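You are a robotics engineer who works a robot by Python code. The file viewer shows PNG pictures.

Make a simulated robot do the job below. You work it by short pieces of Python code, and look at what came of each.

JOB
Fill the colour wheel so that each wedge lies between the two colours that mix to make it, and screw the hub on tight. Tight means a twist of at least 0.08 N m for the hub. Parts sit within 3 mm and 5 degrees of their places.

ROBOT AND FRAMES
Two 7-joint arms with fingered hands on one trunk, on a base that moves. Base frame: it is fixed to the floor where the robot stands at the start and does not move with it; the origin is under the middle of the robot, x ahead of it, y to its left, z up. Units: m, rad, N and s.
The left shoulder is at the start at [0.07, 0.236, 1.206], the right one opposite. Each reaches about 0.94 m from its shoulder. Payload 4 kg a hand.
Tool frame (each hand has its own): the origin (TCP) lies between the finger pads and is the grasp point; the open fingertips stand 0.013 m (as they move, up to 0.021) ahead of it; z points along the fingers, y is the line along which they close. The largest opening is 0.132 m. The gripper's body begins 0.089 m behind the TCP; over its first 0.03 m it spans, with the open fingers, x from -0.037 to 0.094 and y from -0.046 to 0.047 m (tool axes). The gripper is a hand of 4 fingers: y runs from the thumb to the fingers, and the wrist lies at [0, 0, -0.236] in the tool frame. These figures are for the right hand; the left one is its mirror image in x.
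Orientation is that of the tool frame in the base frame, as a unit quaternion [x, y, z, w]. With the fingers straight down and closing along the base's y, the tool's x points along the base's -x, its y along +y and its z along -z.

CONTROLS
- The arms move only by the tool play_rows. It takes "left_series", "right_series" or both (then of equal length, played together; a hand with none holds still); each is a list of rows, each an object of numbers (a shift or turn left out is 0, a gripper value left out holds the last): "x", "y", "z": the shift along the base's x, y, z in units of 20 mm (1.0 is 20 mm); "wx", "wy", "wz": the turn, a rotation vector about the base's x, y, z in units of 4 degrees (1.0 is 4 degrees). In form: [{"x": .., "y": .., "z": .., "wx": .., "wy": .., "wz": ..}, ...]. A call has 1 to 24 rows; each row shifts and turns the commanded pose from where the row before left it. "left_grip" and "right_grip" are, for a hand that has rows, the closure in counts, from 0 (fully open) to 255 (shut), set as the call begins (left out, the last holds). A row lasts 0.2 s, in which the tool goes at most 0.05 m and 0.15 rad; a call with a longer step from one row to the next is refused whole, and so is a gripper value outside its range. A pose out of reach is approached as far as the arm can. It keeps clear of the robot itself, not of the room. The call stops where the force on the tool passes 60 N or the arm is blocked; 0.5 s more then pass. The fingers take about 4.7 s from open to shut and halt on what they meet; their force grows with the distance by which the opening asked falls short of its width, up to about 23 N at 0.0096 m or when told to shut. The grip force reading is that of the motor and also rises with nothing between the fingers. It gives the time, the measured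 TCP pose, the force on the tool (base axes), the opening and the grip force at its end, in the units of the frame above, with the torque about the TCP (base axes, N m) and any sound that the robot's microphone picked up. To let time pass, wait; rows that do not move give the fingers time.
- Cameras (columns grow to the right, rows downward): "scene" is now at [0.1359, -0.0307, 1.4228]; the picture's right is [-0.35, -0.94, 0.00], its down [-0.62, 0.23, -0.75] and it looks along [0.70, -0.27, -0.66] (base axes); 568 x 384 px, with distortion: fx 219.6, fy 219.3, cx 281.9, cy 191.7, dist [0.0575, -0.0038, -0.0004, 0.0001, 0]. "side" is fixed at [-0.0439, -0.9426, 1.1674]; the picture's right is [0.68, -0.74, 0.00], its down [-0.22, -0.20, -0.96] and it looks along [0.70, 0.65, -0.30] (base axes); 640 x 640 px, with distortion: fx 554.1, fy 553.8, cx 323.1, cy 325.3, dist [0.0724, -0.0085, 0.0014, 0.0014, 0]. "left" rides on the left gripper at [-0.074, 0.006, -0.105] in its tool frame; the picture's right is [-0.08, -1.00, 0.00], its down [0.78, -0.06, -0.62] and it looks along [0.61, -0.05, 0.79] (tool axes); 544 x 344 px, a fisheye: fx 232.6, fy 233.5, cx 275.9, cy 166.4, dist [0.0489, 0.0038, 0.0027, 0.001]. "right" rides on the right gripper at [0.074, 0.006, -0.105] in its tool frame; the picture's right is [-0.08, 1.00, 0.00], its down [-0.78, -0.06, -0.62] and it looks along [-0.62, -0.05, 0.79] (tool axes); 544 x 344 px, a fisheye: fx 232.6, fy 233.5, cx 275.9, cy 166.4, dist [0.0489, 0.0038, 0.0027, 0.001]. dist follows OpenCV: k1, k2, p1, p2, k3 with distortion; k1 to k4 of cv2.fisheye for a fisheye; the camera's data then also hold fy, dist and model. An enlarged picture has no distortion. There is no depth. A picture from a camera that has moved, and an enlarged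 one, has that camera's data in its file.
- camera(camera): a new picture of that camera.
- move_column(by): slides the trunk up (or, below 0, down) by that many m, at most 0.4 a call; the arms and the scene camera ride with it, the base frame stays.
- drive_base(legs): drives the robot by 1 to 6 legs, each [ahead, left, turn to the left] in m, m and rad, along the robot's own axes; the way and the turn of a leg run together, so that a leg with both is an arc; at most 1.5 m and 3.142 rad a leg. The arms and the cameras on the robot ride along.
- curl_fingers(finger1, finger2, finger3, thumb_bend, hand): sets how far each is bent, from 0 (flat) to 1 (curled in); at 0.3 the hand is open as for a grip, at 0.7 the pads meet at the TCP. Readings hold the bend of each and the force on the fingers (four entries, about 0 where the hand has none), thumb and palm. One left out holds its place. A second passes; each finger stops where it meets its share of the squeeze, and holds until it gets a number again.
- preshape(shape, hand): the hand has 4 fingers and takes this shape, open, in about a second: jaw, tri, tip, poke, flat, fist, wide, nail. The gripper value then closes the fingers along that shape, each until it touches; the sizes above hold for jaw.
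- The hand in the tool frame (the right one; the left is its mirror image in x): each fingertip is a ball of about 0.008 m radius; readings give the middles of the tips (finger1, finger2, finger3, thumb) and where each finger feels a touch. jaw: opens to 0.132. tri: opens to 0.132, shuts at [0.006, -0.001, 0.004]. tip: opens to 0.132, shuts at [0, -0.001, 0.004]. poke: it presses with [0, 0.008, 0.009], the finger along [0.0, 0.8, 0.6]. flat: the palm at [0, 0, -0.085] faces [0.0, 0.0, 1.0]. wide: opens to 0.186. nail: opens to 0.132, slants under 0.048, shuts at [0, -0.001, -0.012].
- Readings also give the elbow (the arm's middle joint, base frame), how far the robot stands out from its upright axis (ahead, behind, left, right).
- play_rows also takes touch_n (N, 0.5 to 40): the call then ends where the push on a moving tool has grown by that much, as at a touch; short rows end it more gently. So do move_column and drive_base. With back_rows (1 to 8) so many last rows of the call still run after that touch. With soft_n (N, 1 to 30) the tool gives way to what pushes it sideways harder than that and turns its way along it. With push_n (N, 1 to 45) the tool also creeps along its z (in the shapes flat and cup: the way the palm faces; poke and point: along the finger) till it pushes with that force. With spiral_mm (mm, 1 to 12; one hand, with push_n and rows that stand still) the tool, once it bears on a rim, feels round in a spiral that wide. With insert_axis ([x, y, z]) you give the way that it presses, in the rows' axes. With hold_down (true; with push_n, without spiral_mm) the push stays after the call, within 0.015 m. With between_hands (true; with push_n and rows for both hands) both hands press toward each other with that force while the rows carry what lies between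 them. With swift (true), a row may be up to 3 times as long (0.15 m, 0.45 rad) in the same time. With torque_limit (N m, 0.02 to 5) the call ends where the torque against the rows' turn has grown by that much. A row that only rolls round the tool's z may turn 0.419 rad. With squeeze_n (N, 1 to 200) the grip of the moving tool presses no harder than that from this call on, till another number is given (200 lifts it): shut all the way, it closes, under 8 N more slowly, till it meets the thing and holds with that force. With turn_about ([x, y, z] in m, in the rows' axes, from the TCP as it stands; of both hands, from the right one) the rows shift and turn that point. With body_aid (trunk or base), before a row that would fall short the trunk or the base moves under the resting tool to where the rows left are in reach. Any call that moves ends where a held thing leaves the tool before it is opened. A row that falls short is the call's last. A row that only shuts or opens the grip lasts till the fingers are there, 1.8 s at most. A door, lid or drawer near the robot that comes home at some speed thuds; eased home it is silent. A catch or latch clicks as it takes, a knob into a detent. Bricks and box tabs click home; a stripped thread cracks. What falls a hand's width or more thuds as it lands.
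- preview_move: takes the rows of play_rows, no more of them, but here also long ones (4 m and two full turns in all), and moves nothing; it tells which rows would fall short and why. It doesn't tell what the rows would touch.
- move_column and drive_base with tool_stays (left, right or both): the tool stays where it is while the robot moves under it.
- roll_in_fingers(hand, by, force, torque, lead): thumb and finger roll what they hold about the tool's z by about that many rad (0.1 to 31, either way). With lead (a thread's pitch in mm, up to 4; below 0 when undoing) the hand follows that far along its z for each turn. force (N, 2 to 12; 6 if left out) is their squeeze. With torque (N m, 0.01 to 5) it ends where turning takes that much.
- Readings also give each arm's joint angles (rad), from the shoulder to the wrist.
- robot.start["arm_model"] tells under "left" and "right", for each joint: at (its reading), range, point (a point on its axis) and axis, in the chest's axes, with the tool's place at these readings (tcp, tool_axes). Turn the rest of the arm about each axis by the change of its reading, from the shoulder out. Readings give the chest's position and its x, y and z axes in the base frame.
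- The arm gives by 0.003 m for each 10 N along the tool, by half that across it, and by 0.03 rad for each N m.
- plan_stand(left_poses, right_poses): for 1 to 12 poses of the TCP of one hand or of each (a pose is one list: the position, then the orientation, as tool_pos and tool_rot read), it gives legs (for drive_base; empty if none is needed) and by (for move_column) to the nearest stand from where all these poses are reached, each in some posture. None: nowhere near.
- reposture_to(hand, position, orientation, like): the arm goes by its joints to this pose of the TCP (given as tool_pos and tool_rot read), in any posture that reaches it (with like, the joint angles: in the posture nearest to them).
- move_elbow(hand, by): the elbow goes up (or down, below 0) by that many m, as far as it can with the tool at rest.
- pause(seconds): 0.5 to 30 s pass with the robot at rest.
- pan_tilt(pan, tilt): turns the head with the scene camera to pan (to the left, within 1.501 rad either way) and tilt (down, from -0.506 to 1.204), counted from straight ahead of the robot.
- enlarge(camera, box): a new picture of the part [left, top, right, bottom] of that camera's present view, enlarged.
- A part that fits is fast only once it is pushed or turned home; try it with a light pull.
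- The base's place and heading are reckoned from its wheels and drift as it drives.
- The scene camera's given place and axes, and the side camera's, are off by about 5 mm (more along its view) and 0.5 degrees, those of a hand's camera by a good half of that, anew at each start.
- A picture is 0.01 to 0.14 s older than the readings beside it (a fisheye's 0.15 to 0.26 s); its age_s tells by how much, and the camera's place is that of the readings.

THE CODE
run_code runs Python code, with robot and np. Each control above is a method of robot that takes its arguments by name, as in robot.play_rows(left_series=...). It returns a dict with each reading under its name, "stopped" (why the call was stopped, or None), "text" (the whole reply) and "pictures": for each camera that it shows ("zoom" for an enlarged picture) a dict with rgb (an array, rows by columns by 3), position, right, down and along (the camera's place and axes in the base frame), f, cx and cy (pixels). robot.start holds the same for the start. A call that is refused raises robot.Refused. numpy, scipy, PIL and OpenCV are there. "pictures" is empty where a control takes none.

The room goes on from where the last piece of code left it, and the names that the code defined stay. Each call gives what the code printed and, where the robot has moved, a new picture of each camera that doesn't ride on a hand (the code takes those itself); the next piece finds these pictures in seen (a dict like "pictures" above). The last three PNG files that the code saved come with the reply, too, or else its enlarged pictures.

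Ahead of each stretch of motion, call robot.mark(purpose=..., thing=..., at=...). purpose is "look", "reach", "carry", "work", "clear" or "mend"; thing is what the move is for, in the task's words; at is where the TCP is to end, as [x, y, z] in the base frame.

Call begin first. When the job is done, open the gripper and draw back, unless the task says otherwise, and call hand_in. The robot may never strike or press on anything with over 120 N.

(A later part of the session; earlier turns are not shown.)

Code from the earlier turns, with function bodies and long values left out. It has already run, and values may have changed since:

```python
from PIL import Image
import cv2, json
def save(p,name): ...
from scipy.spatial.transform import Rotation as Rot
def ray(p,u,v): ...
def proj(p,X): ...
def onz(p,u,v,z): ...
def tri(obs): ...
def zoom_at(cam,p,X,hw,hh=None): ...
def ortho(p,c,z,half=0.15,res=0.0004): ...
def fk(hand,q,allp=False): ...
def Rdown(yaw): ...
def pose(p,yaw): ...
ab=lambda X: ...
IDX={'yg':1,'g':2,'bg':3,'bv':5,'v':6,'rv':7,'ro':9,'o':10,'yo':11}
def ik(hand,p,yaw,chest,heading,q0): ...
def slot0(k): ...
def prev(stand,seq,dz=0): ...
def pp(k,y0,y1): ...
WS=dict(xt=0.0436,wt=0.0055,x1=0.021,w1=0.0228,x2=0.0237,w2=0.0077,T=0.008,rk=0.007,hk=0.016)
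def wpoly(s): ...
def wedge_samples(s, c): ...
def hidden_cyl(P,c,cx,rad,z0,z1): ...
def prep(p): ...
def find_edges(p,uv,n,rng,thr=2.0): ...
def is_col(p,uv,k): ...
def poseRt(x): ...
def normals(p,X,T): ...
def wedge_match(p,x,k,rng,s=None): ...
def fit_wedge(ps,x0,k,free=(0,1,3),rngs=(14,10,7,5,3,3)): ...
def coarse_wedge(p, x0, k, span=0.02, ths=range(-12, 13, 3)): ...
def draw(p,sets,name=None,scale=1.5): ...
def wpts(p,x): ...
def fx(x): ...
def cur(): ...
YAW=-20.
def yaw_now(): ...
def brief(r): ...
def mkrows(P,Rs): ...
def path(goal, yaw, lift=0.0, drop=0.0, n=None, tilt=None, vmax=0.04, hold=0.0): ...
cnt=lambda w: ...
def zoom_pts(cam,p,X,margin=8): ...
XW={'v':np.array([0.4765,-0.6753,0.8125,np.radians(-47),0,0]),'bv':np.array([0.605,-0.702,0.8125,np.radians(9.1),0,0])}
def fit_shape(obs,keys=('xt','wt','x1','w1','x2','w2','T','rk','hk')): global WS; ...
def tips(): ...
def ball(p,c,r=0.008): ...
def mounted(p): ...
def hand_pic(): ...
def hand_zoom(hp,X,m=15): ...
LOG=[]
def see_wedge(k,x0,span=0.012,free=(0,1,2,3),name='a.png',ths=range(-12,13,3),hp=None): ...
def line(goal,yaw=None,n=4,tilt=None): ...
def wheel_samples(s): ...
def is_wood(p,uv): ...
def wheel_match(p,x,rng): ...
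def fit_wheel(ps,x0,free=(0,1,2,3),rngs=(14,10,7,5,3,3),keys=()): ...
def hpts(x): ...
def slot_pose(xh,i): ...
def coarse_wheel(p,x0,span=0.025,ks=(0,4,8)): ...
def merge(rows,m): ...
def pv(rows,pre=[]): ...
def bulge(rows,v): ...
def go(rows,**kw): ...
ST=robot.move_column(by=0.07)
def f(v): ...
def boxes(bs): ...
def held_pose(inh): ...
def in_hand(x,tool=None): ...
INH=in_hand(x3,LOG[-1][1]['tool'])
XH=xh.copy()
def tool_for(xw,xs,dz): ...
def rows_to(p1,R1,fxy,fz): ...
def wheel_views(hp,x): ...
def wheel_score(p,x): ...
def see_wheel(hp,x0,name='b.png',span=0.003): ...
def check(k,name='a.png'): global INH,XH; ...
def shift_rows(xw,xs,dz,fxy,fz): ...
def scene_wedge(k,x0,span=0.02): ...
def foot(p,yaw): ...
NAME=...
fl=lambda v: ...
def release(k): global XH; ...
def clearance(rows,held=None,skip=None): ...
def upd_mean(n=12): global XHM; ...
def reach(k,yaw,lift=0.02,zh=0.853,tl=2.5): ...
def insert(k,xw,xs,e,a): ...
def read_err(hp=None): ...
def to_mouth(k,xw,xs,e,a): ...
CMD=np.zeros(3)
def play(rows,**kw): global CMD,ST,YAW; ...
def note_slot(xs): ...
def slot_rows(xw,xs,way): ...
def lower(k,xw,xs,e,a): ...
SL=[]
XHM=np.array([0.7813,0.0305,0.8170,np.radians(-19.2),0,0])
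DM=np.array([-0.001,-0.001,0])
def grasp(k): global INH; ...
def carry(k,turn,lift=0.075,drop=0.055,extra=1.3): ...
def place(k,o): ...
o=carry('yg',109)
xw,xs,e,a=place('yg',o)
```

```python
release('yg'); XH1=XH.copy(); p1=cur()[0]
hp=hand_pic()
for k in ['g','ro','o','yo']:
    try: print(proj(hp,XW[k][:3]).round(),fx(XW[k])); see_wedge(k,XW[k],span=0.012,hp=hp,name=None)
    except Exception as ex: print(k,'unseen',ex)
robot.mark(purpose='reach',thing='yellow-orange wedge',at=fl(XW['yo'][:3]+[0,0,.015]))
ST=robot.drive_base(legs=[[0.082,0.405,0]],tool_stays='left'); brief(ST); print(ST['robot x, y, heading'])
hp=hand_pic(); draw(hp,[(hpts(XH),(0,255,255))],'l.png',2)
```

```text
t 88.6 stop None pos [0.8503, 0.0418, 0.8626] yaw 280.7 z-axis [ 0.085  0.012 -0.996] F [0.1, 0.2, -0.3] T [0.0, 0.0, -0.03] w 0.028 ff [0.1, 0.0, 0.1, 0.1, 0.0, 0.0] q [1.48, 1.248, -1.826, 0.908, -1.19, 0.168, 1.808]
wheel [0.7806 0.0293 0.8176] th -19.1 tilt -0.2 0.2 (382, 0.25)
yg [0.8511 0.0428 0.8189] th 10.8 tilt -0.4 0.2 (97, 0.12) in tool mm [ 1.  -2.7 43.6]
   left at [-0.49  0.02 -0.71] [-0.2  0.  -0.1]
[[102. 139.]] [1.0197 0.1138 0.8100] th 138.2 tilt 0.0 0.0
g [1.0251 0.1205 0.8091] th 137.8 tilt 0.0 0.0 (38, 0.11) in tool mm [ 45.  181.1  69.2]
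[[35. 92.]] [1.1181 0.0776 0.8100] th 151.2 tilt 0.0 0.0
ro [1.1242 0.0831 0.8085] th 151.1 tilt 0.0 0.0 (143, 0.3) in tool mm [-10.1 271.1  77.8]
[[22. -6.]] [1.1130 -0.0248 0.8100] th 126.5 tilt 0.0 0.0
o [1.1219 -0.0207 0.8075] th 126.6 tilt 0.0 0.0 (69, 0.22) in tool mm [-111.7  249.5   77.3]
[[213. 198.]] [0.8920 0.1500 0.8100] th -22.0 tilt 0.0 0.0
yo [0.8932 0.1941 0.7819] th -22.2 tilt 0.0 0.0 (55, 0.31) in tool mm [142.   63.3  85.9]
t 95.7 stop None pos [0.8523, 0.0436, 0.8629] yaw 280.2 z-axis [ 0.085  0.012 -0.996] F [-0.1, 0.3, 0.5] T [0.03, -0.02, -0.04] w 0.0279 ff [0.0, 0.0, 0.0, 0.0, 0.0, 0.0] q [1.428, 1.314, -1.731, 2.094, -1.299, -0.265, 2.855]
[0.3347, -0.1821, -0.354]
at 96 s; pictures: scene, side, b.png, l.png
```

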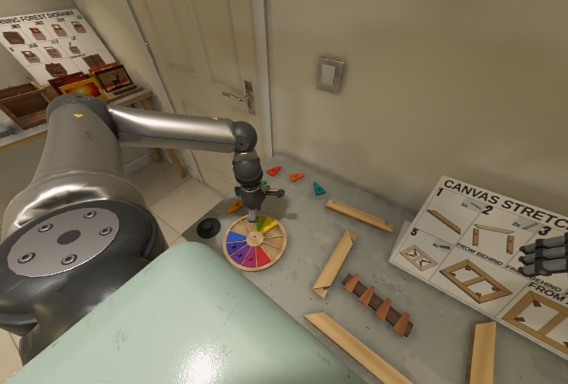

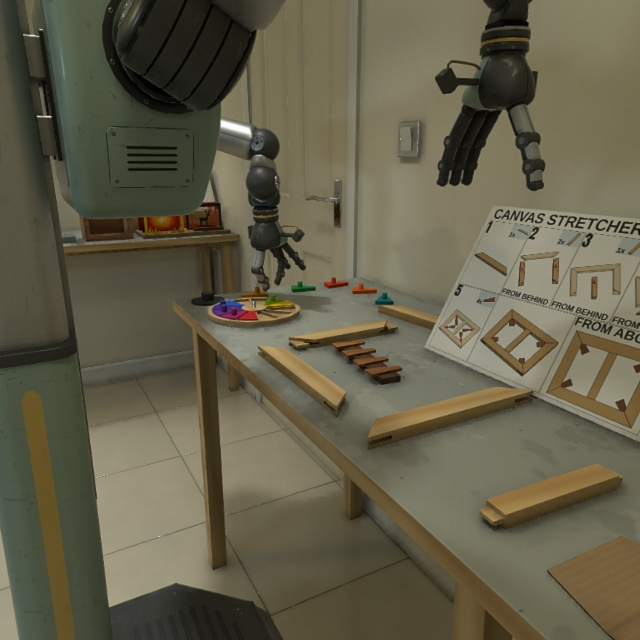

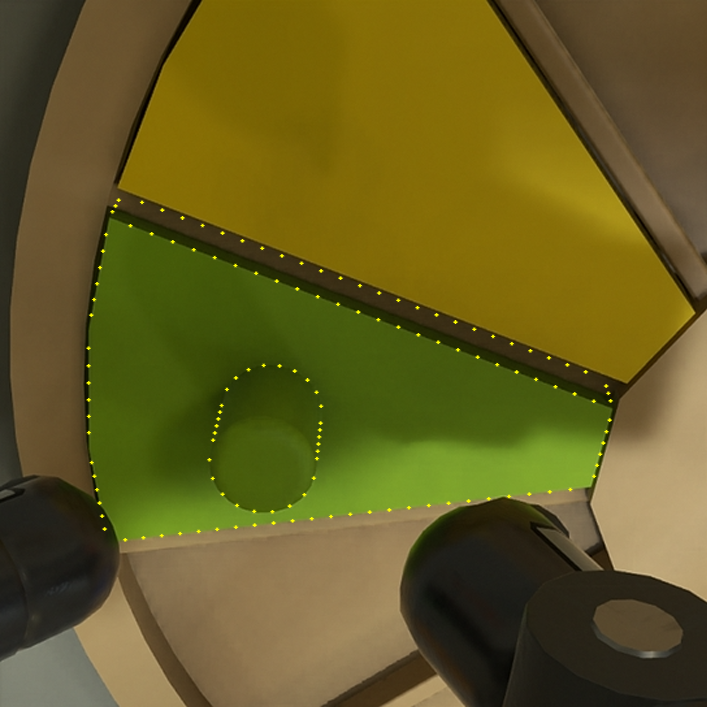

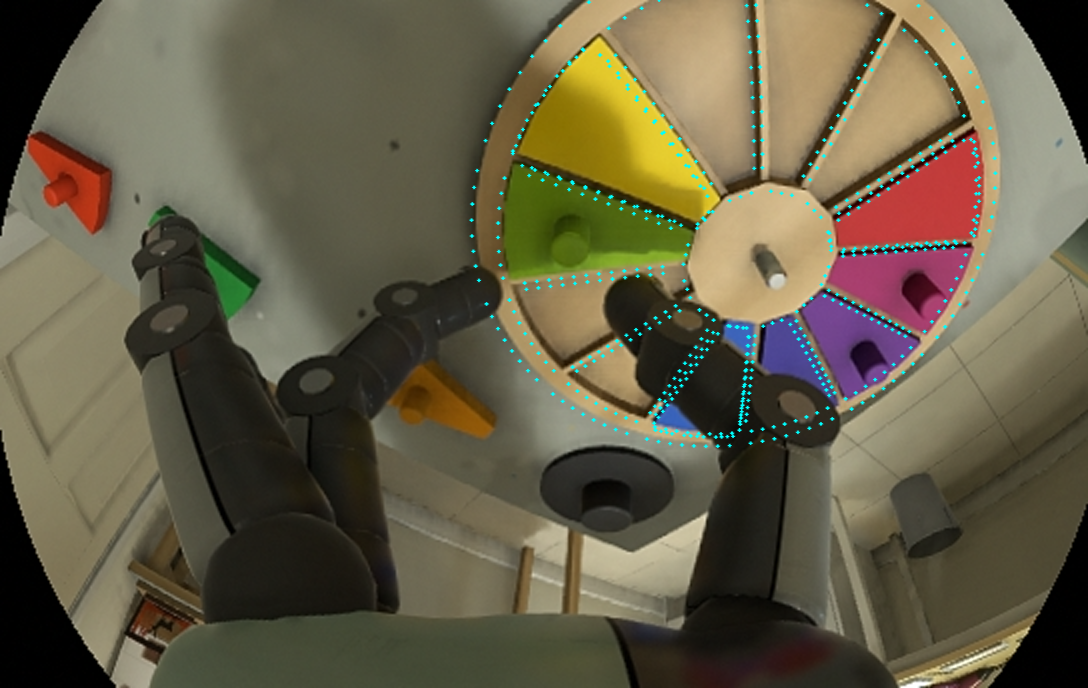

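```python
LOG0=len(LOG)
XH=see_wheel(hp,XH); XHM=np.r_[XH[:3]-cur()[1].apply(DM),XH[3],0,0]; XHM[2]=0.8173; print(fx(XHM))
sc=robot.camera(camera='scene')['pictures']['scene']
wz=zoom_pts('scene',sc,hpts(XH),12); x=coarse_wheel(wz,XHM,ks=(8,)); x,q=fit_wheel([wz],x,free=(0,1,3)); print('wheel by scene',fx(x),q,'offset',(XHM-x)[:2]); off=(XHM-x)[:2]
for k in ['yo','bg','o','ro','g']:
    x=scene_wedge(k,XW[k]); x[:2]+=off; XW[k]=x; print('  ->',fx(x))
for k in ['ro','g','yo']:
    hz=hand_zoom(hp,wpts(hp,XW[k]),20); x=coarse_wedge(hz,XW[k],k,span=.01,ths=(0,)); x,q=fit_wedge([hz],x,k); print('hand',k,fx(x),q)
def prevseq(seq,dz=0,db=np.zeros(3)):
    p,R=cur(); y=yaw_now(); rows=[]; w0=np.degrees((Rdown(y)*R.inv()).as_rotvec())/4
    for X,yaw in seq:
        q=np.array(X)-[0,0,dz]-db; d=(q-p)/0.02; rows.append(dict(x=float(d[0]),y=float(d[1]),z=float(d[2]),wz=float((yaw-y)/4))); p=q;y=yaw
    print(robot.preview_move(left_series=[dict(wx=float(w0[0]),wy=float(w0[1]))]+rows)['text'].split('\n')[0])
def pp(k,y0,y1):
    a=XW[k][:3];b=slot_pose(XHM,IDX[k])[:3]; return [(a+[0,0,.05],y0),(a+[0,0,.01],y0),(b+[0,0,.07],y1),(b+[0,0,.014],y1)]
for dz in (0,-0.06):
    prevseq(pp('yo',248,221)+pp('g',228,131)+pp('bg',126,-19)+pp('o',37,191)+pp('ro',61,161),dz)
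```

```text
wheel [0.7791 0.0266 0.8172] th -19.4 tilt -0.2 0.2 (300, 0.23)
[0.7799 0.0278 0.8173] th -19.4 tilt 0.0 0.0
wheel by scene [0.7852 0.0195 0.8173] th -19.6 tilt 0.0 0.0 (376, 0.69) offset [-0.0053  0.0083]
scene yo [0.9053 0.1428 0.8100] th -22.3 tilt 0.0 0.0 (116, 0.64)
  -> [0.9000 0.1511 0.8100] th -22.3 tilt 0.0 0.0
scene bg [1.0764 -0.1424 0.8100] th 215.6 tilt 0.0 0.0 (142, 0.49)
  -> [1.0711 -0.1341 0.8100] th 215.6 tilt 0.0 0.0
scene o [1.1207 -0.0334 0.8100] th 126.5 tilt 0.0 0.0 (144, 0.63)
  -> [1.1155 -0.0251 0.8100] th 126.5 tilt 0.0 0.0
scene ro [1.1258 0.0690 0.8100] th 151.0 tilt 0.0 0.0 (144, 0.42)
  -> [1.1205 0.0773 0.8100] th 151.0 tilt 0.0 0.0
scene g [-0.8304 1.4160 0.8100] th 309.1 tilt 0.0 0.0 (0, nan)
  -> [-0.8356 1.4243 0.8100] th 309.1 tilt 0.0 0.0
hand ro [1.1205 0.0777 0.8100] th 151.0 tilt 0.0 0.0 (143, 0.32)
hand g [-0.7149 1.3305 0.8100] th 309.1 tilt 0.0 0.0 (0, nan)
hand yo [0.8988 0.1528 0.8100] th -22.7 tilt 0.0 0.0 (91, 0.24)
Traceback (most recent call last):
  File "code42", line 18, in <module>
    prevseq(pp('yo',248,221)+pp('g',228,131)+pp('bg',126,-19)+pp('o',37,191)+pp('ro',61,161),dz)
    ~~~~~~~^^^^^^^^^^^^^^^^^^^^^^^^^^^^^^^^^^^^^^^^^^^^^^^^^^^^^^^^^^^^^^^^^^^^^^^^^^^^^^^^^^^^^
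  File "code42", line 14, in prevseq
    print(robot.preview_move(left_series=[dict(wx=float(w0[0]),wy=float(w0[1]))]+rows)['text'].split('\n')[0])
          ~~~~~~~~~~~~~~~~~~^^^^^^^^^^^^^^^^^^^^^^^^^^^^^^^^^^^^^^^^^^^^^^^^^^^^^^^^^^
Refused: -83.12891159850771 is not a number from -75 to 75
at 96 s; pictures: 367_zoom.png, 368_zoom.png, 369_zoom.png
```

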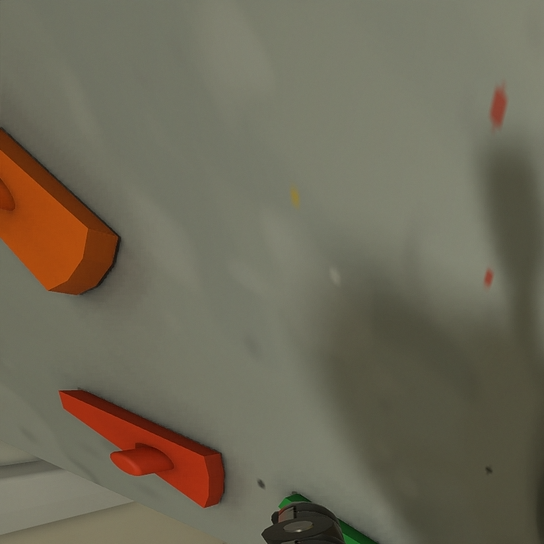

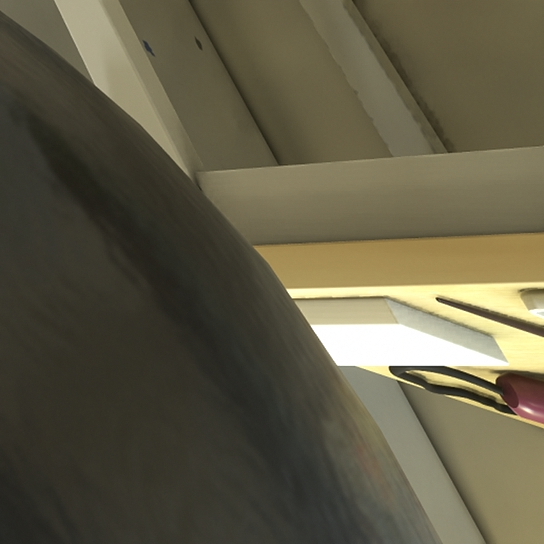

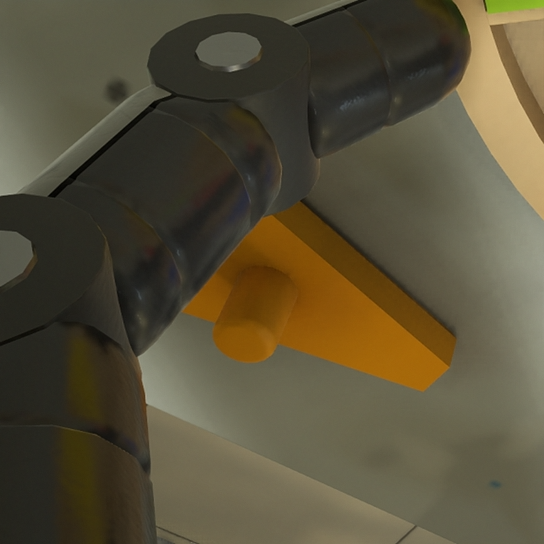

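```python
XW['g']=np.array([1.022,0.1155,0.810,np.radians(138),0,0]); XW['yo'][:2]=[0.8992,0.152]
for dz in (0,-0.06):
    prevseq(pp('yo',248,221)+pp('g',228,131)+pp('bg',126,-19),dz)
    prevseq([(XW['g'][:3]+[-.1,-.1,.06],120)]+pp('o',37,191)+pp('ro',61,161),dz)
```

```text
every row is in reach
every row is in reach
left hand would fall short: row 12 (row 12: joint 3, 5 at its end (1 is at the shoulder); short by 0.007 m and 0.035 rad; another posture of the arm reaches the last pose; with body_aid the robot looks for a place from which the rows are in reach)
every row is in reach
at 96 s; pictures: scene, side
```

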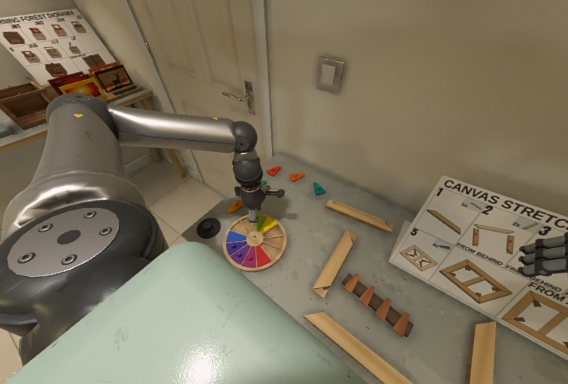

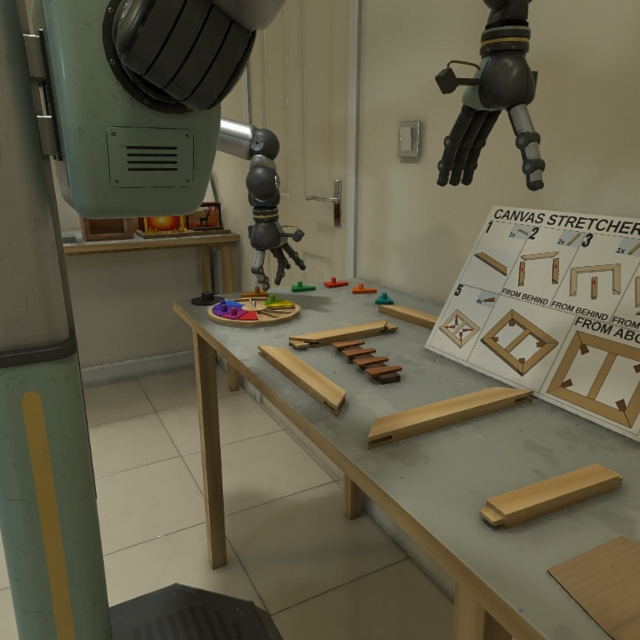

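```python
reach('yo',247.5,lift=0.01,tl=2.5)
assert abs(XW['yo'][2]-0.811)<0.004
grasp('yo')
o=carry('yo',-27,extra=0.6)
```

```text
clearance (0.0159, 'yg', 0, 5)
t 97.1 stop None pos [0.8994, 0.1544, 0.8541] yaw 247.3 z-axis [ 0.039 -0.022 -0.999] F [0.6, -0.3, -0.2] T [0.01, -0.01, 0.01] w 0.0279 ff [0.1, 0.0, 0.1, 0.1, 0.0, 0.0] q [1.396, 1.456, -1.709, 1.787, -1.223, -0.094, 1.845]
yo [0.8978 0.1534 0.8083] th -24.4 tilt 0.0 0.0 (115, 0.26) in tool mm [-1.3 -3.1 45.7]
t 99.1 stop stopped in row 4 (left hand): the force on the tool changed by as much as was asked; the commanded pose now lies on the row's line, as far along as the tool got pos [0.8985, 0.1505, 0.8259] yaw 247.6 z-axis [ 0.041 -0.021 -0.999] F [-0.9, -0.4, 1.1] T [0.04, 0.0, 0.0] w 0.0278 ff [0.0, 0.0, 0.1, 0.0, 1.1, 0.1] q [1.337, 1.428, -1.731, 1.756, -1.143, -0.113, 1.84]
yo [0.8988 0.1518 0.8118] th -22.8 tilt 0.0 0.0 (107, 0.38) in tool mm [ 1.3 -0.8 14.1]
t 100.8 stop None pos [0.8985, 0.1506, 0.8255] yaw 247.6 z-axis [ 0.042 -0.02  -0.999] F [-0.1, -0.6, -0.3] T [-0.01, 0.03, 0.0] w 0.0085 ff [0.1, 7.1, 0.0, 0.1, 7.4, 0.1] q [1.337, 1.428, -1.731, 1.758, -1.141, -0.113, 1.838]
yo [0.8988 0.1520 0.8121] th -22.7 tilt 0.1 -0.2 (91, 0.25) in tool mm [ 1.5 -0.9 13.3]
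clearance (0.0207, 'g', 0, 9)
t 103.7 stop None pos [0.8243, -0.027, 0.8448] yaw 220.8 z-axis [ 0.032 -0.046 -0.998] F [-0.5, 0.1, 0.1] T [0.0, -0.07, 0.02] w 0.0082 ff [0.1, 7.1, 0.0, 0.1, 7.6, 0.0] q [1.408, 1.164, -1.773, 2.115, -1.243, -0.253, 1.976]
wheel [0.7782 0.0276 0.8179] th -19.4 tilt 0.1 0.1 (308, 0.15)
yo [0.8251 -0.0258 0.8314] th -49.5 tilt 0.1 0.2 (89, 0.24) in tool mm [ 1.4 -1.1 13.3]
   off slot (radial, across, up) mm [-1.32  0.85 11.37] roll/pitch/yaw [-0.1  0.  -0. ]
   slot in commanded frame [[0.0, 0.0, 0.0]]
at 104 s; pictures: scene, side, l.png, c.png, a.png
```

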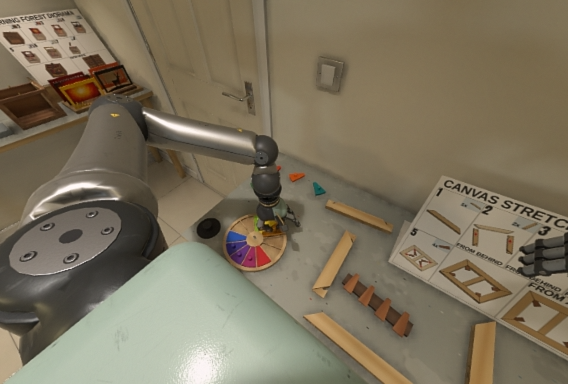

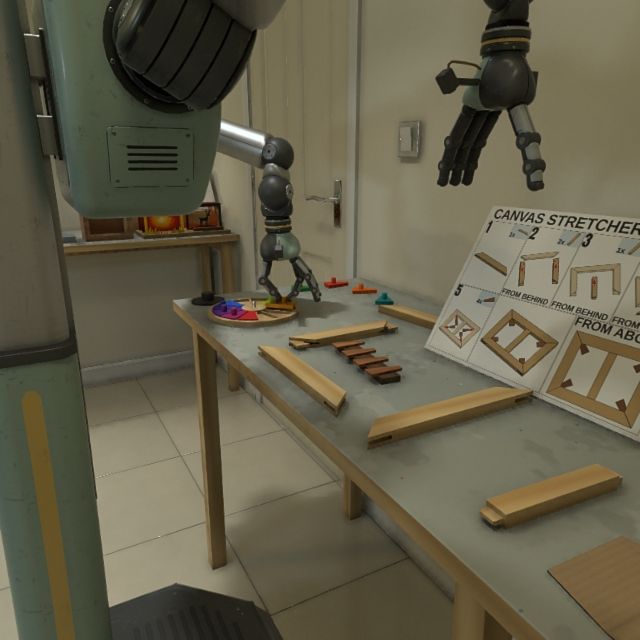

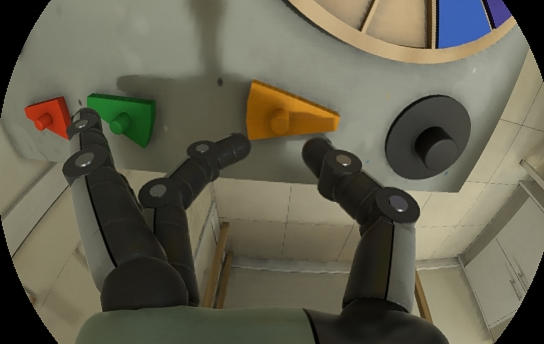

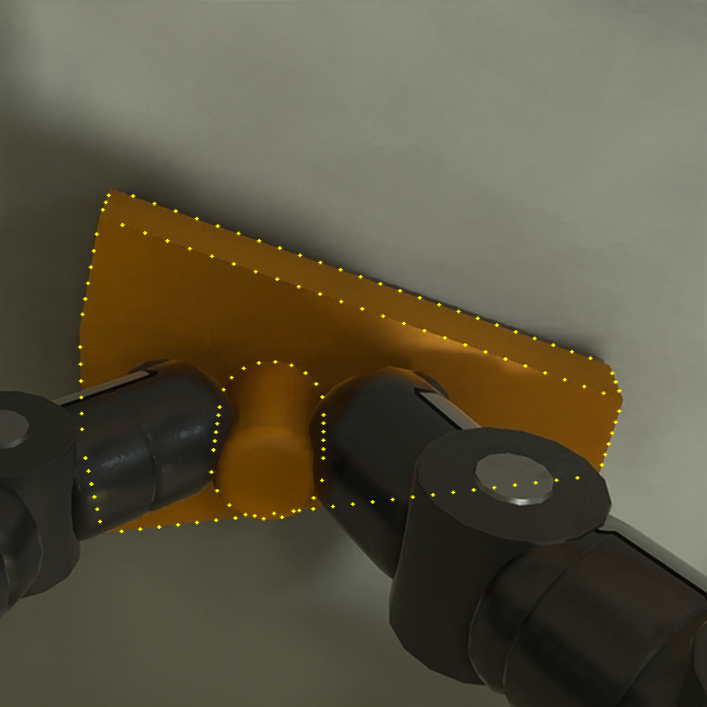

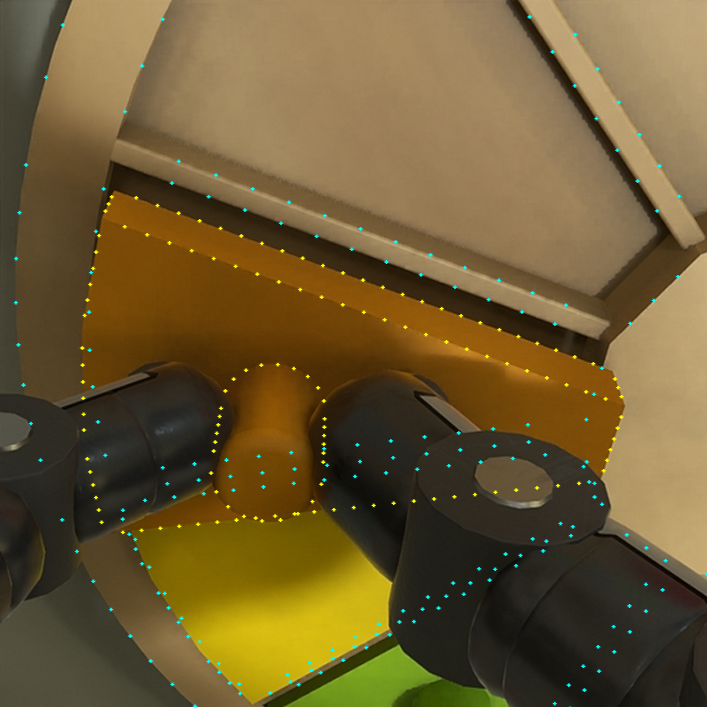

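```python
def wedge_score(p,x,k):
    c,E,n,ok=wedge_match(p,x,k,3); R,t=poseRt(x)
    return (ok*np.exp(-(((proj(p,wedge_samples(WS,c)[0]@R.T+t)-E)*n).sum(1)/1.0)**2)).sum()
def see_wedge(k,x0,span=0.012,free=(0,1,2,3),name='a.png',ths=range(-12,13,3),hp=None):
    hp=hp or hand_pic(); hz=hand_zoom(hp,wpts(hp,x0),10+span*1200)
    xc=coarse_wedge(hz,x0,k,span=span,ths=ths); xa,q=fit_wedge([hz],xc,k,free=(0,1,2,3),rngs=(20,14,10,7))
    hz=hand_zoom(hp,wpts(hp,xc),16); best=None
    for xi,rg in [(xa,(14,10,7,5,3,3)),(xc,(9,7,5,3,3)),(np.array(x0,float),(9,7,5,3,3))]:
        x,q=fit_wedge([hz],xi,k,free=free,rngs=rg); sc_=wedge_score(hz,x,k)
        if best is None or sc_>best[0]: best=(sc_,x,q)
    _,x,q=best
    tp,tr=cur(); print(k,fx(x),q,'in tool mm',(tr.inv().apply(x[:3]-tp)*1000).round(1)); LOG.append((k,hz,x))
    if name: draw(hz,[(wpts(hz,x),(255,255,0))],name,1.3)
    assert q[0]>40 and q[1]<0.7
    return x
def lower(k,xw,xs,e,a):
    a=np.where(np.abs(a)>[1.2,1.5,0.35],a,0); h=e[2]
    way=[(e[0]*.25+.3,e[1]*.25,h-(h-7)*.1,*(-a*.7)),(.4,0,h-(h-7)*.4,*-a),(0.1,0,7.2,*-a),(0,0,5,*-a),(0,0,2,*-a),(0,0,-1,*-a)]
    play(slot_rows(xw,xs,way),touch_n=4); o=check(k); note_slot(o[1]); return o
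xw,xs,e,a=place('yo',o)
```

```text
t 105.3 stop None pos [0.8245, -0.0309, 0.8332] yaw 220.8 z-axis [ 0.032 -0.046 -0.998] F [0.9, 0.1, 0.4] T [0.0, 0.01, 0.04] w 0.0081 ff [0.0, 7.4, 0.1, 0.0, 7.9, 0.0] q [1.382, 1.147, -1.78, 2.093, -1.218, -0.272, 1.967]
wheel [0.7784 0.0259 0.8176] th -19.5 tilt 0.1 0.1 (354, 0.26)
yo [0.8253 -0.0297 0.8199] th -49.7 tilt -0.2 -0.2 (61, 0.13) in tool mm [ 1.4 -1.1 13.3]
   off slot (radial, across, up) mm [ 0.45 -0.5   0.1 ] roll/pitch/yaw [ 0.1 -0.4 -0.2]
   slot in commanded frame [[0.0, 0.0, 0.0], [0.1, 0.7, -1.0]]
at 105 s; pictures: scene, side, a.png
```

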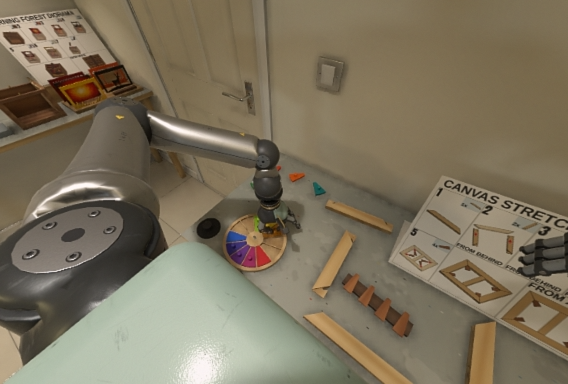

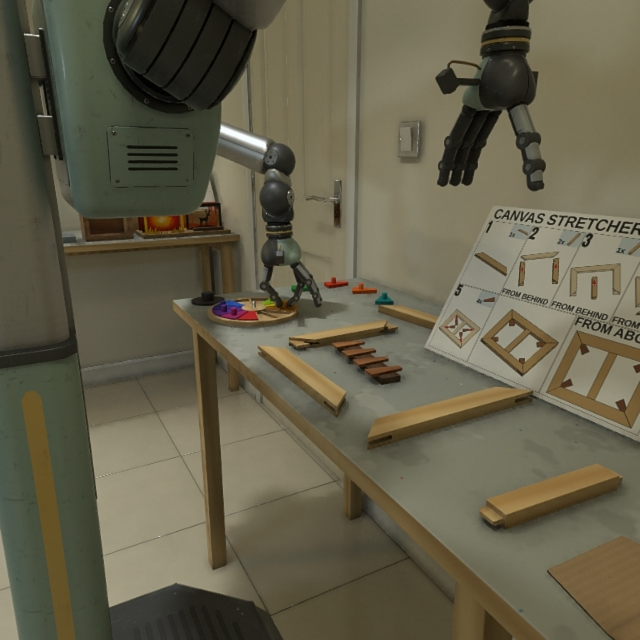

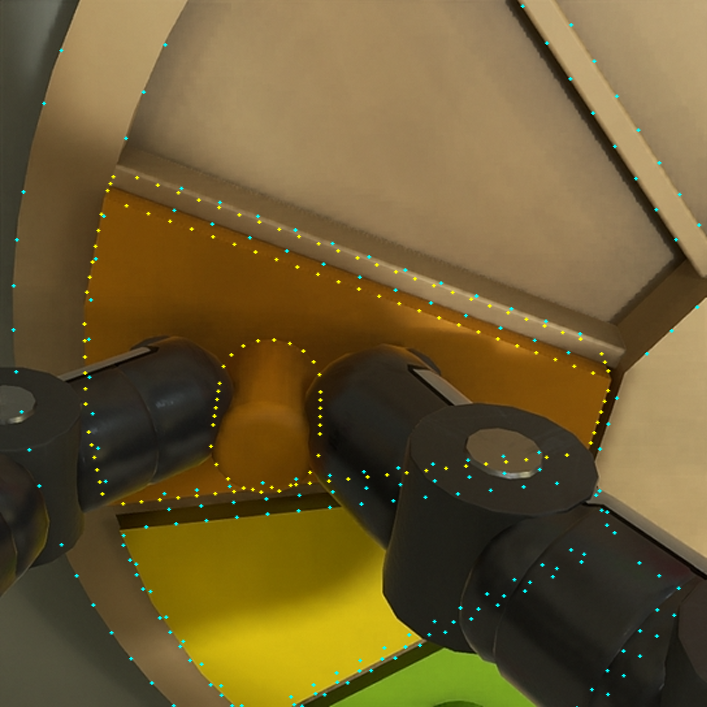

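```python
def upd_mean():
    global XHM
    A=np.array([np.r_[x[:3]-ws[0]['tool'][1].apply(DM),x[3]] for k,ws,x in LOG[LOG0:] if k=='wheel']); XHM=np.r_[A.mean(0),0,0]; print('mean wheel',fx(XHM),(A[:,:3].std(0)*1000).round(2))
release('yo'); upd_mean()
x0=XW['g'].copy(); reach('g',225,tl=2.5)
assert abs(XW['g'][2]-0.811)<0.004 and np.linalg.norm((XW['g']-x0)[:2])<0.012
grasp('g')
o=carry('g',-97,extra=0.6)
```

```text
t 107.9 stop None pos [0.8242, -0.0308, 0.8628] yaw 220.8 z-axis [ 0.03  -0.046 -0.998] F [-0.1, -0.1, -0.1] T [0.04, 0.01, 0.0] w 0.0271 ff [0.0, 0.0, 0.0, 0.1, 0.0, 0.0] q [1.431, 1.169, -1.74, 2.142, -1.292, -0.225, 2.009]
wheel [0.7779 0.0258 0.8210] th -19.4 tilt 0.1 0.3 (279, 0.18)
yo [0.8249 -0.0297 0.8223] th 310.5 tilt 0.1 0.5 (90, 0.14) in tool mm [ 1.6 -2.6 40.4]
   left at [ 0.38 -0.37 -0.76] [-0.1  0.1 -0.1]
mean wheel [0.7796 0.0267 0.8185] th -19.4 tilt 0.0 0.0 [0.23 0.94 1.49]
clearance (0.0166, 'yo', 0, 9)
t 110.2 stop None pos [1.022, 0.1156, 0.8544] yaw 224.8 z-axis [ 0.032 -0.03  -0.999] F [0.3, -1.0, -0.5] T [-0.01, -0.02, -0.04] w 0.0271 ff [0.1, 0.0, 0.0, 0.0, 0.0, 0.1] q [1.459, 1.094, -1.749, 1.258, -1.246, 0.044, 1.309]
g [1.0221 0.1145 0.8116] th 137.7 tilt 0.0 0.0 (127, 0.26) in tool mm [-0.8 -1.  42.8]
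t 111.7 stop None pos [1.0247, 0.1133, 0.8257] yaw 224.8 z-axis [ 0.032 -0.03  -0.999] F [1.1, -0.1, 0.6] T [0.0, 0.0, -0.01] w 0.0271 ff [0.0, 0.0, 0.0, 0.0, 0.1, 0.0] q [1.401, 1.066, -1.752, 1.22, -1.187, 0.042, 1.302]
g [1.0247 0.1146 0.8107] th 137.7 tilt 0.0 0.0 (98, 0.31) in tool mm [ 0.9 -1.6 14.9]
t 113.2 stop None pos [1.0248, 0.1134, 0.8258] yaw 224.8 z-axis [ 0.034 -0.029 -0.999] F [-0.2, 0.3, 0.0] T [0.0, 0.02, 0.03] w 0.0078 ff [0.0, 7.8, 0.0, 0.1, 7.6, 0.1] q [1.401, 1.066, -1.752, 1.22, -1.187, 0.042, 1.302]
g [1.0247 0.1146 0.8124] th 136.9 tilt 0.5 -0.0 (80, 0.13) in tool mm [ 0.7 -1.6 13.4]
clearance (0.0065, 'ro', 0, 17)
t 117.1 stop None pos [0.8327, 0.0764, 0.8464] yaw 128.7 z-axis [-0.046 -0.036 -0.998] F [0.7, 0.5, 0.6] T [-0.01, 0.01, 0.01] w 0.0079 ff [0.1, 8.0, 0.0, 0.0, 7.9, 0.0] q [1.442, 1.389, -1.805, 2.011, -1.248, -0.117, 0.054]
wheel [0.7801 0.0286 0.8169] th -19.6 tilt 0.2 -0.2 (260, 0.25)
g [0.8338 0.0762 0.8330] th 40.6 tilt -0.2 -0.1 (82, 0.13) in tool mm [ 0.8 -1.5 13.4]
   off slot (radial, across, up) mm [-0.45  1.4  13.27] roll/pitch/yaw [-0.2  0.4  0.1]
   slot in commanded frame [[0.0, 0.0, 0.0]]
at 117 s; pictures: scene, side, l.png, c.png, a.png
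```

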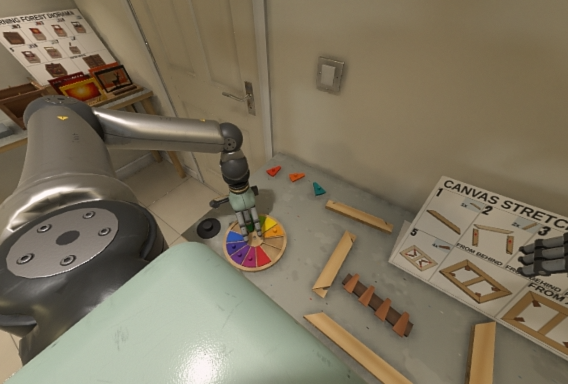

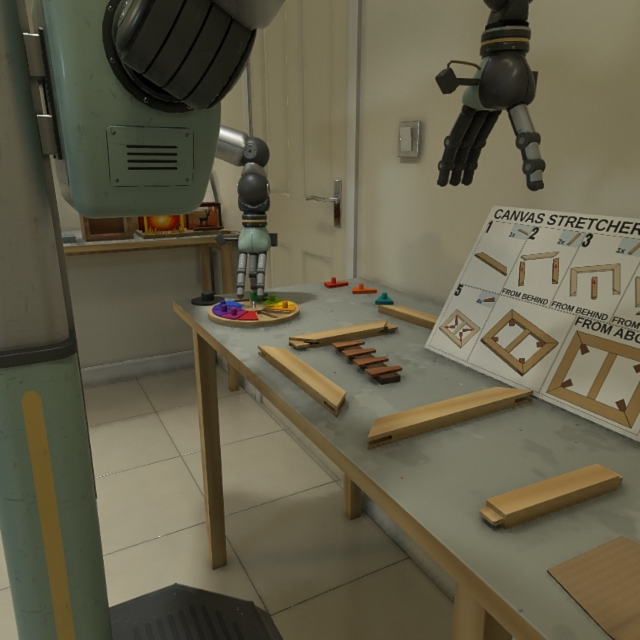

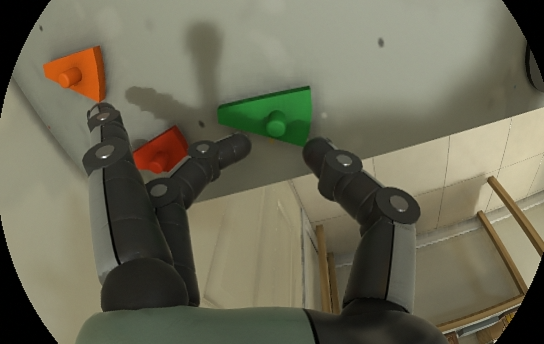

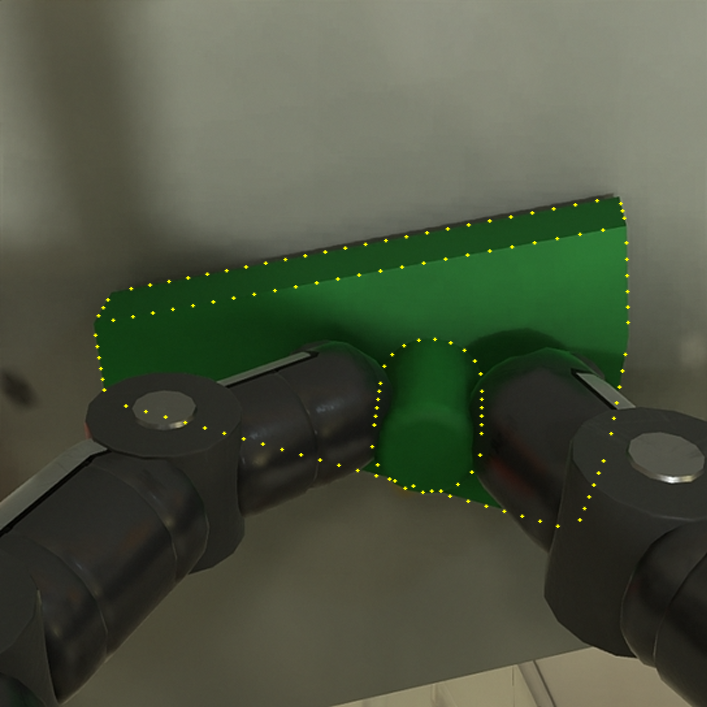

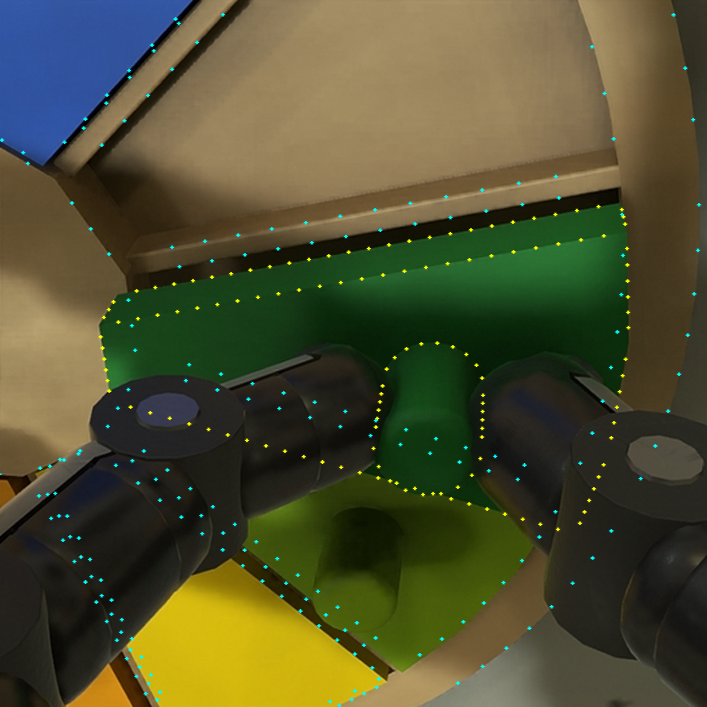

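```python
def show_wheel(name='b.png'):
    k,ws,x=[l for l in LOG if l[0]=='wheel'][-1]
    ims=[cv2.resize(draw(p,[(hpts(x),(0,255,255))],None,1.3),(700,700)) for p in ws]
    while len(ims)%2: ims.append(ims[0]*0)
    Image.fromarray(np.vstack([np.hstack(ims[i:i+2]) for i in range(0,len(ims),2)])).save(name)
show_wheel()
```

```text
at 117 s; pictures: b.png
```

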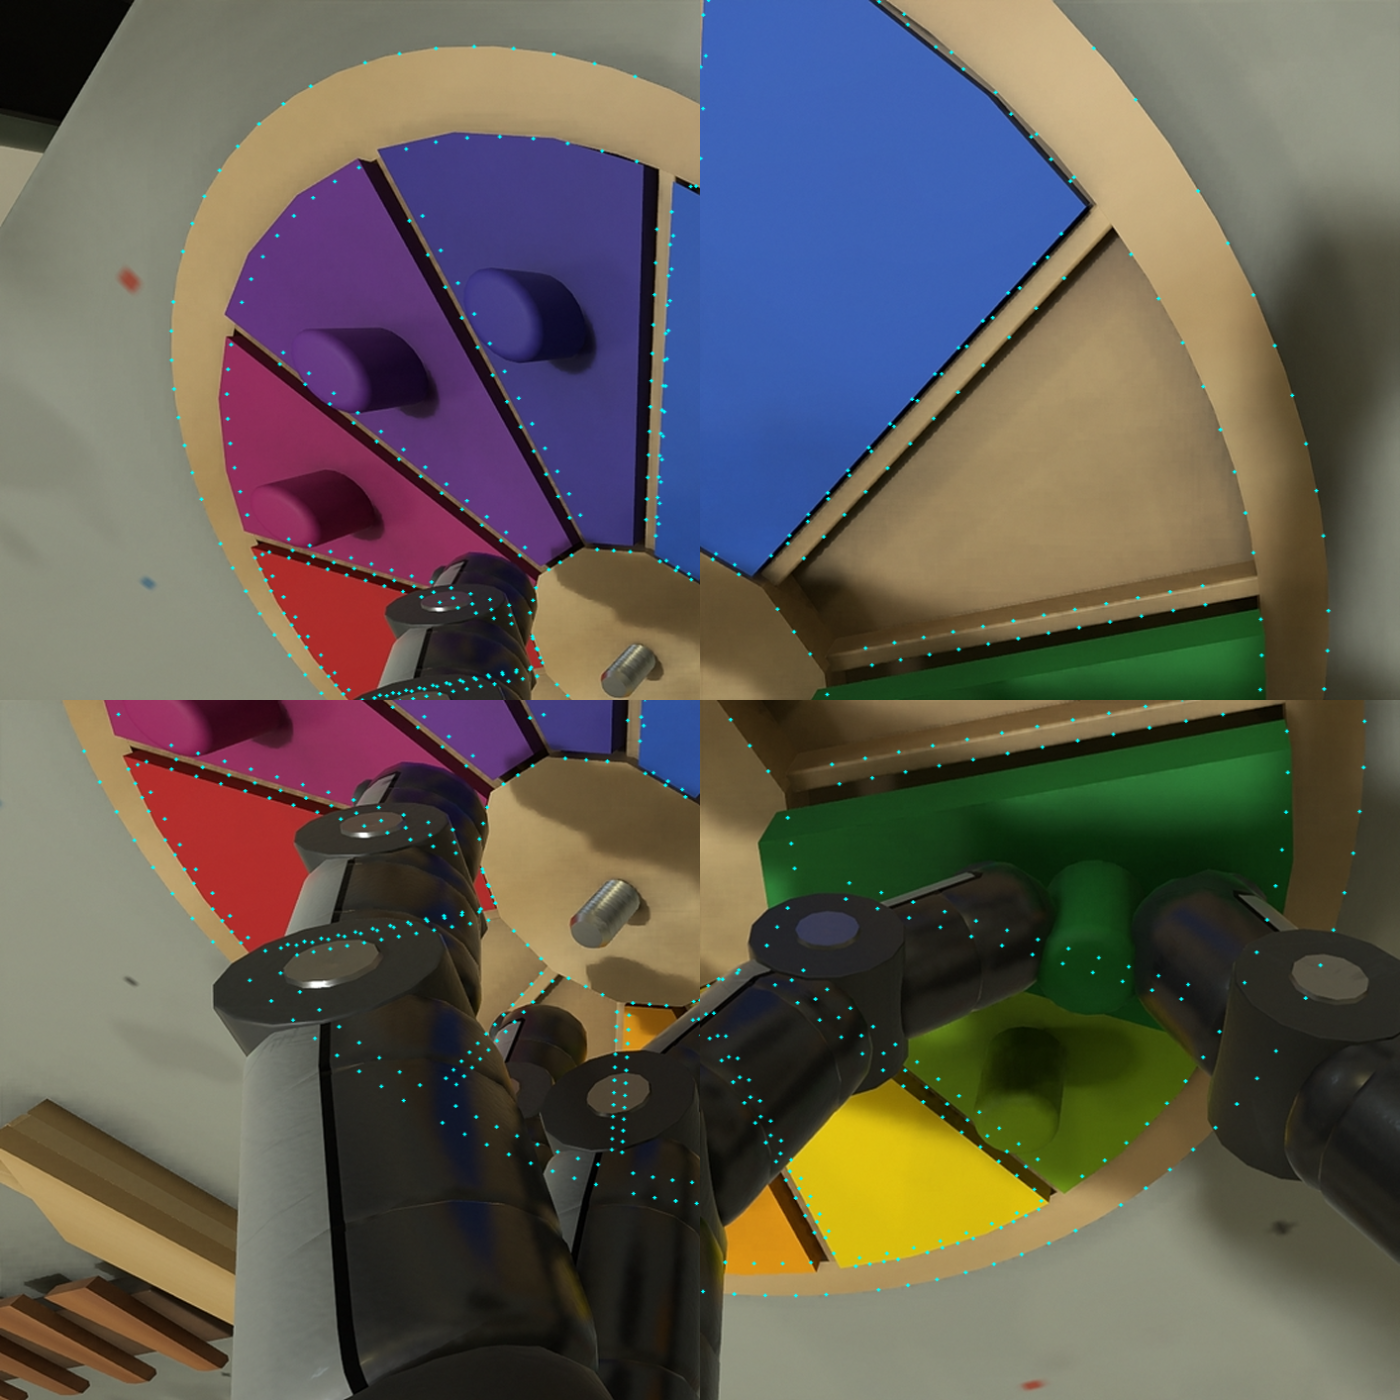

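```python
xw,xs,e,a=place('g',o)
```

```text
t 118.6 stop None pos [0.8343, 0.0759, 0.8331] yaw 128.7 z-axis [-0.05  -0.034 -0.998] F [0.0, -0.6, 0.8] T [0.0, 0.01, -0.02] w 0.0079 ff [0.0, 8.0, 0.0, 0.0, 8.2, 0.0] q [1.48, 1.367, -1.89, 1.988, -1.199, -0.122, 0.047]
wheel [0.7801 0.0293 0.8150] th -19.6 tilt 0.3 -0.0 (273, 0.26)
g [0.8352 0.0758 0.8198] th 40.7 tilt 0.8 0.1 (56, 0.12) in tool mm [ 0.7 -1.4 13.2]
   off slot (radial, across, up) mm [-0.15 -0.3   2.08] roll/pitch/yaw [ 0.4 -0.1  0.3]
   slot in commanded frame [[0.0, 0.0, 0.0], [-0.3, 0.4, -3.0]]
at 119 s; pictures: scene, side, a.png
```

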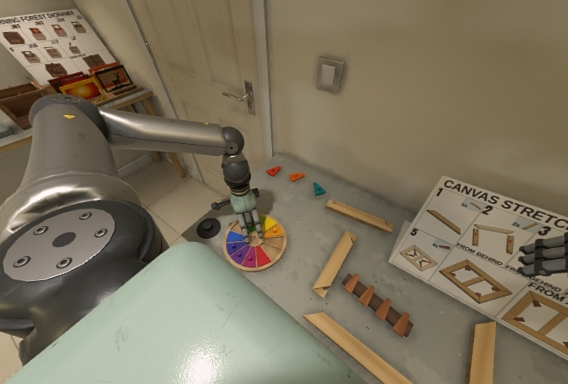

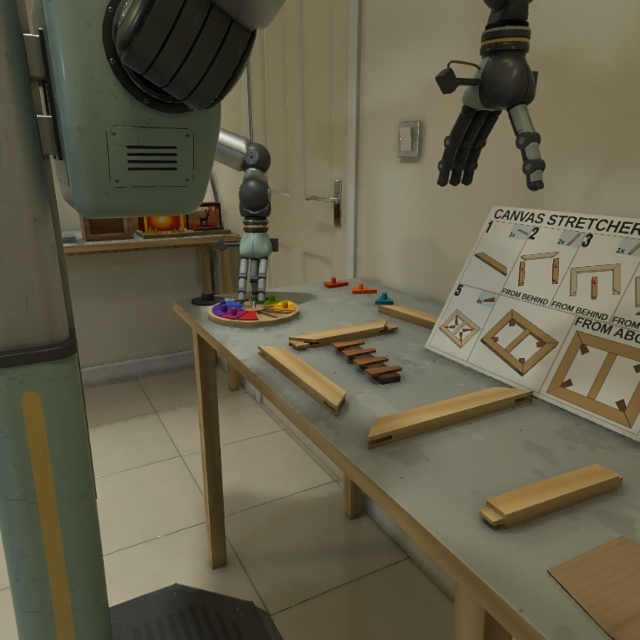

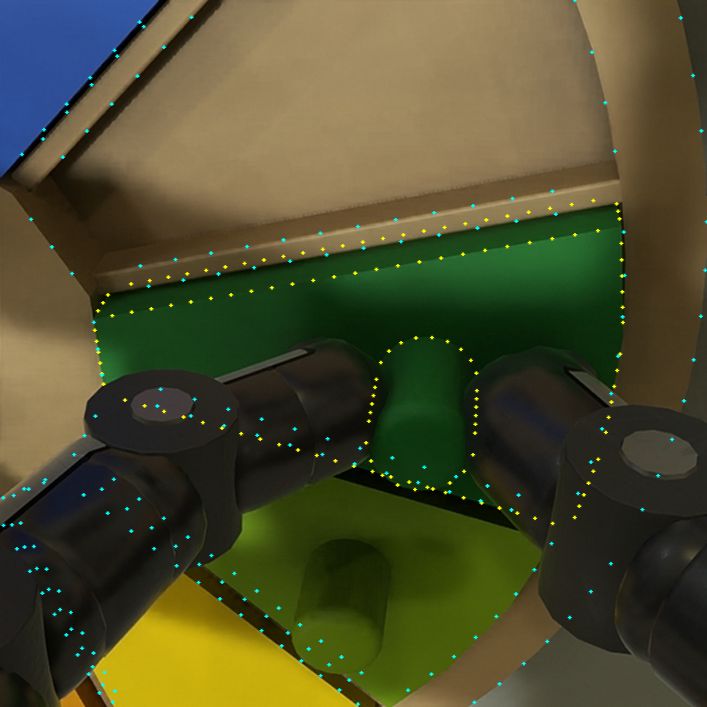

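```python
def lower(k,xw,xs,e,a):
    a=np.where(np.abs(a)>[1.2,1.5,0.35],a,0); h=e[2]
    way=[(e[0]*.25+.3,e[1]*.25,h-(h-7)*.1,*(-a*.7)),(.4,0,h-(h-7)*.4,*-a),(0.1,0,7.2,*-a),(0,0,5,*-a),(0,0,2,*-a),(0,0,-0.5,*-a),(0,0,-2,*-a)]
    play(slot_rows(xw,xs,way),touch_n=3.5); o=check(k); note_slot(o[1]); return o
def fetch(k,yaw,turn,tl=2.5):
    x0=XW[k].copy(); reach(k,yaw,tl=tl)
    assert abs(XW[k][2]-0.811)<0.005 and np.linalg.norm((XW[k]-x0)[:2])<0.012 and abs(XW[k][3]-x0[3])<0.1
    grasp(k); return carry(k,turn,extra=0.6)
release('g'); upd_mean()
o=fetch('bg',125.6,-145,tl=3)
show_wheel()
```

```text
t 121.4 stop None pos [0.8322, 0.0757, 0.8637] yaw 128.7 z-axis [-0.048 -0.035 -0.998] F [-0.7, 0.3, -0.3] T [0.02, 0.02, 0.05] w 0.0272 ff [0.1, 0.0, 0.0, 0.0, 0.0, 0.0] q [1.527, 1.398, -1.843, 2.037, -1.286, -0.089, 0.075]
wheel [0.7798 0.0285 0.8182] th -19.5 tilt 0.3 -0.2 (272, 0.25)
g [0.8348 0.0754 0.8205] th 40.6 tilt 0.6 -0.1 (93, 0.15) in tool mm [ 2.  -4.4 43. ]
   left at [ 0.03 -0.01 -0.56] [ 0.3 -0.1  0.1]
mean wheel [0.7797 0.0270 0.8177] th -19.5 tilt 0.0 0.0 [0.21 0.82 1.65]
clearance (0.0173, 'g', 0, 11)
t 124.7 stop None pos [1.0706, -0.1357, 0.8519] yaw 125.5 z-axis [-0.045 -0.031 -0.999] F [0.0, -0.2, 0.5] T [-0.01, 0.0, 0.0] w 0.0272 ff [0.0, 0.0, 0.0, 0.0, 0.1, 0.0] q [1.546, 0.365, -2.07, 0.728, -1.208, 0.407, -0.166]
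bg [1.0714 -0.1345 0.8109] th 215.8 tilt 0.0 0.0 (123, 0.24) in tool mm [-0.5 -3.6 40.8]
t 126.3 stop None pos [1.0713, -0.1339, 0.8284] yaw 125.5 z-axis [-0.045 -0.031 -0.999] F [-0.4, -0.5, -0.2] T [0.01, 0.0, 0.0] w 0.0272 ff [0.1, 0.1, 0.0, 0.1, 0.0, 0.1] q [1.497, 0.335, -2.089, 0.658, -1.171, 0.426, -0.183]
bg [1.0711 -0.1352 0.8127] th 215.8 tilt 0.0 0.0 (106, 0.33) in tool mm [ 0.9  0.  15.7]
t 128.0 stop None pos [1.0712, -0.1336, 0.8281] yaw 125.5 z-axis [-0.045 -0.031 -0.999] F [0.2, -0.6, 0.0] T [-0.01, 0.02, 0.01] w 0.0095 ff [0.0, 6.3, 0.1, 0.1, 6.3, 0.0] q [1.496, 0.337, -2.087, 0.66, -1.169, 0.424, -0.183]
bg [1.0724 -0.1350 0.8134] th 215.5 tilt -0.1 -0.1 (89, 0.19) in tool mm [ 1.9 -1.  14.6]
clearance (0.0113, 'g', 20, 24)
t 133.8 stop None pos [0.8069, 0.0919, 0.8467] yaw -19.5 z-axis [ 0.026  0.054 -0.998] F [0.3, -0.5, 0.4] T [-0.01, -0.01, -0.02] w 0.0106 ff [0.0, 7.1, 0.1, 0.1, 7.1, 0.1] q [1.756, 1.414, -2.183, 2.157, -1.227, -0.258, -2.428]
wheel [0.7812 0.0248 0.8185] th -19.4 tilt -0.3 -0.1 (259, 0.21)
bg [0.8052 0.0923 0.8320] th 70.4 tilt 0.6 -1.1 (59, 0.08) in tool mm [ 1.8 -1.1 14.7]
   off slot (radial, across, up) mm [-0.75 -0.32 11.45] roll/pitch/yaw [-0.7 -1.2 -0.2]
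   slot in commanded frame [[0.0, 0.0, 0.0]]
at 134 s; pictures: scene, side, c.png, a.png, b.png
```

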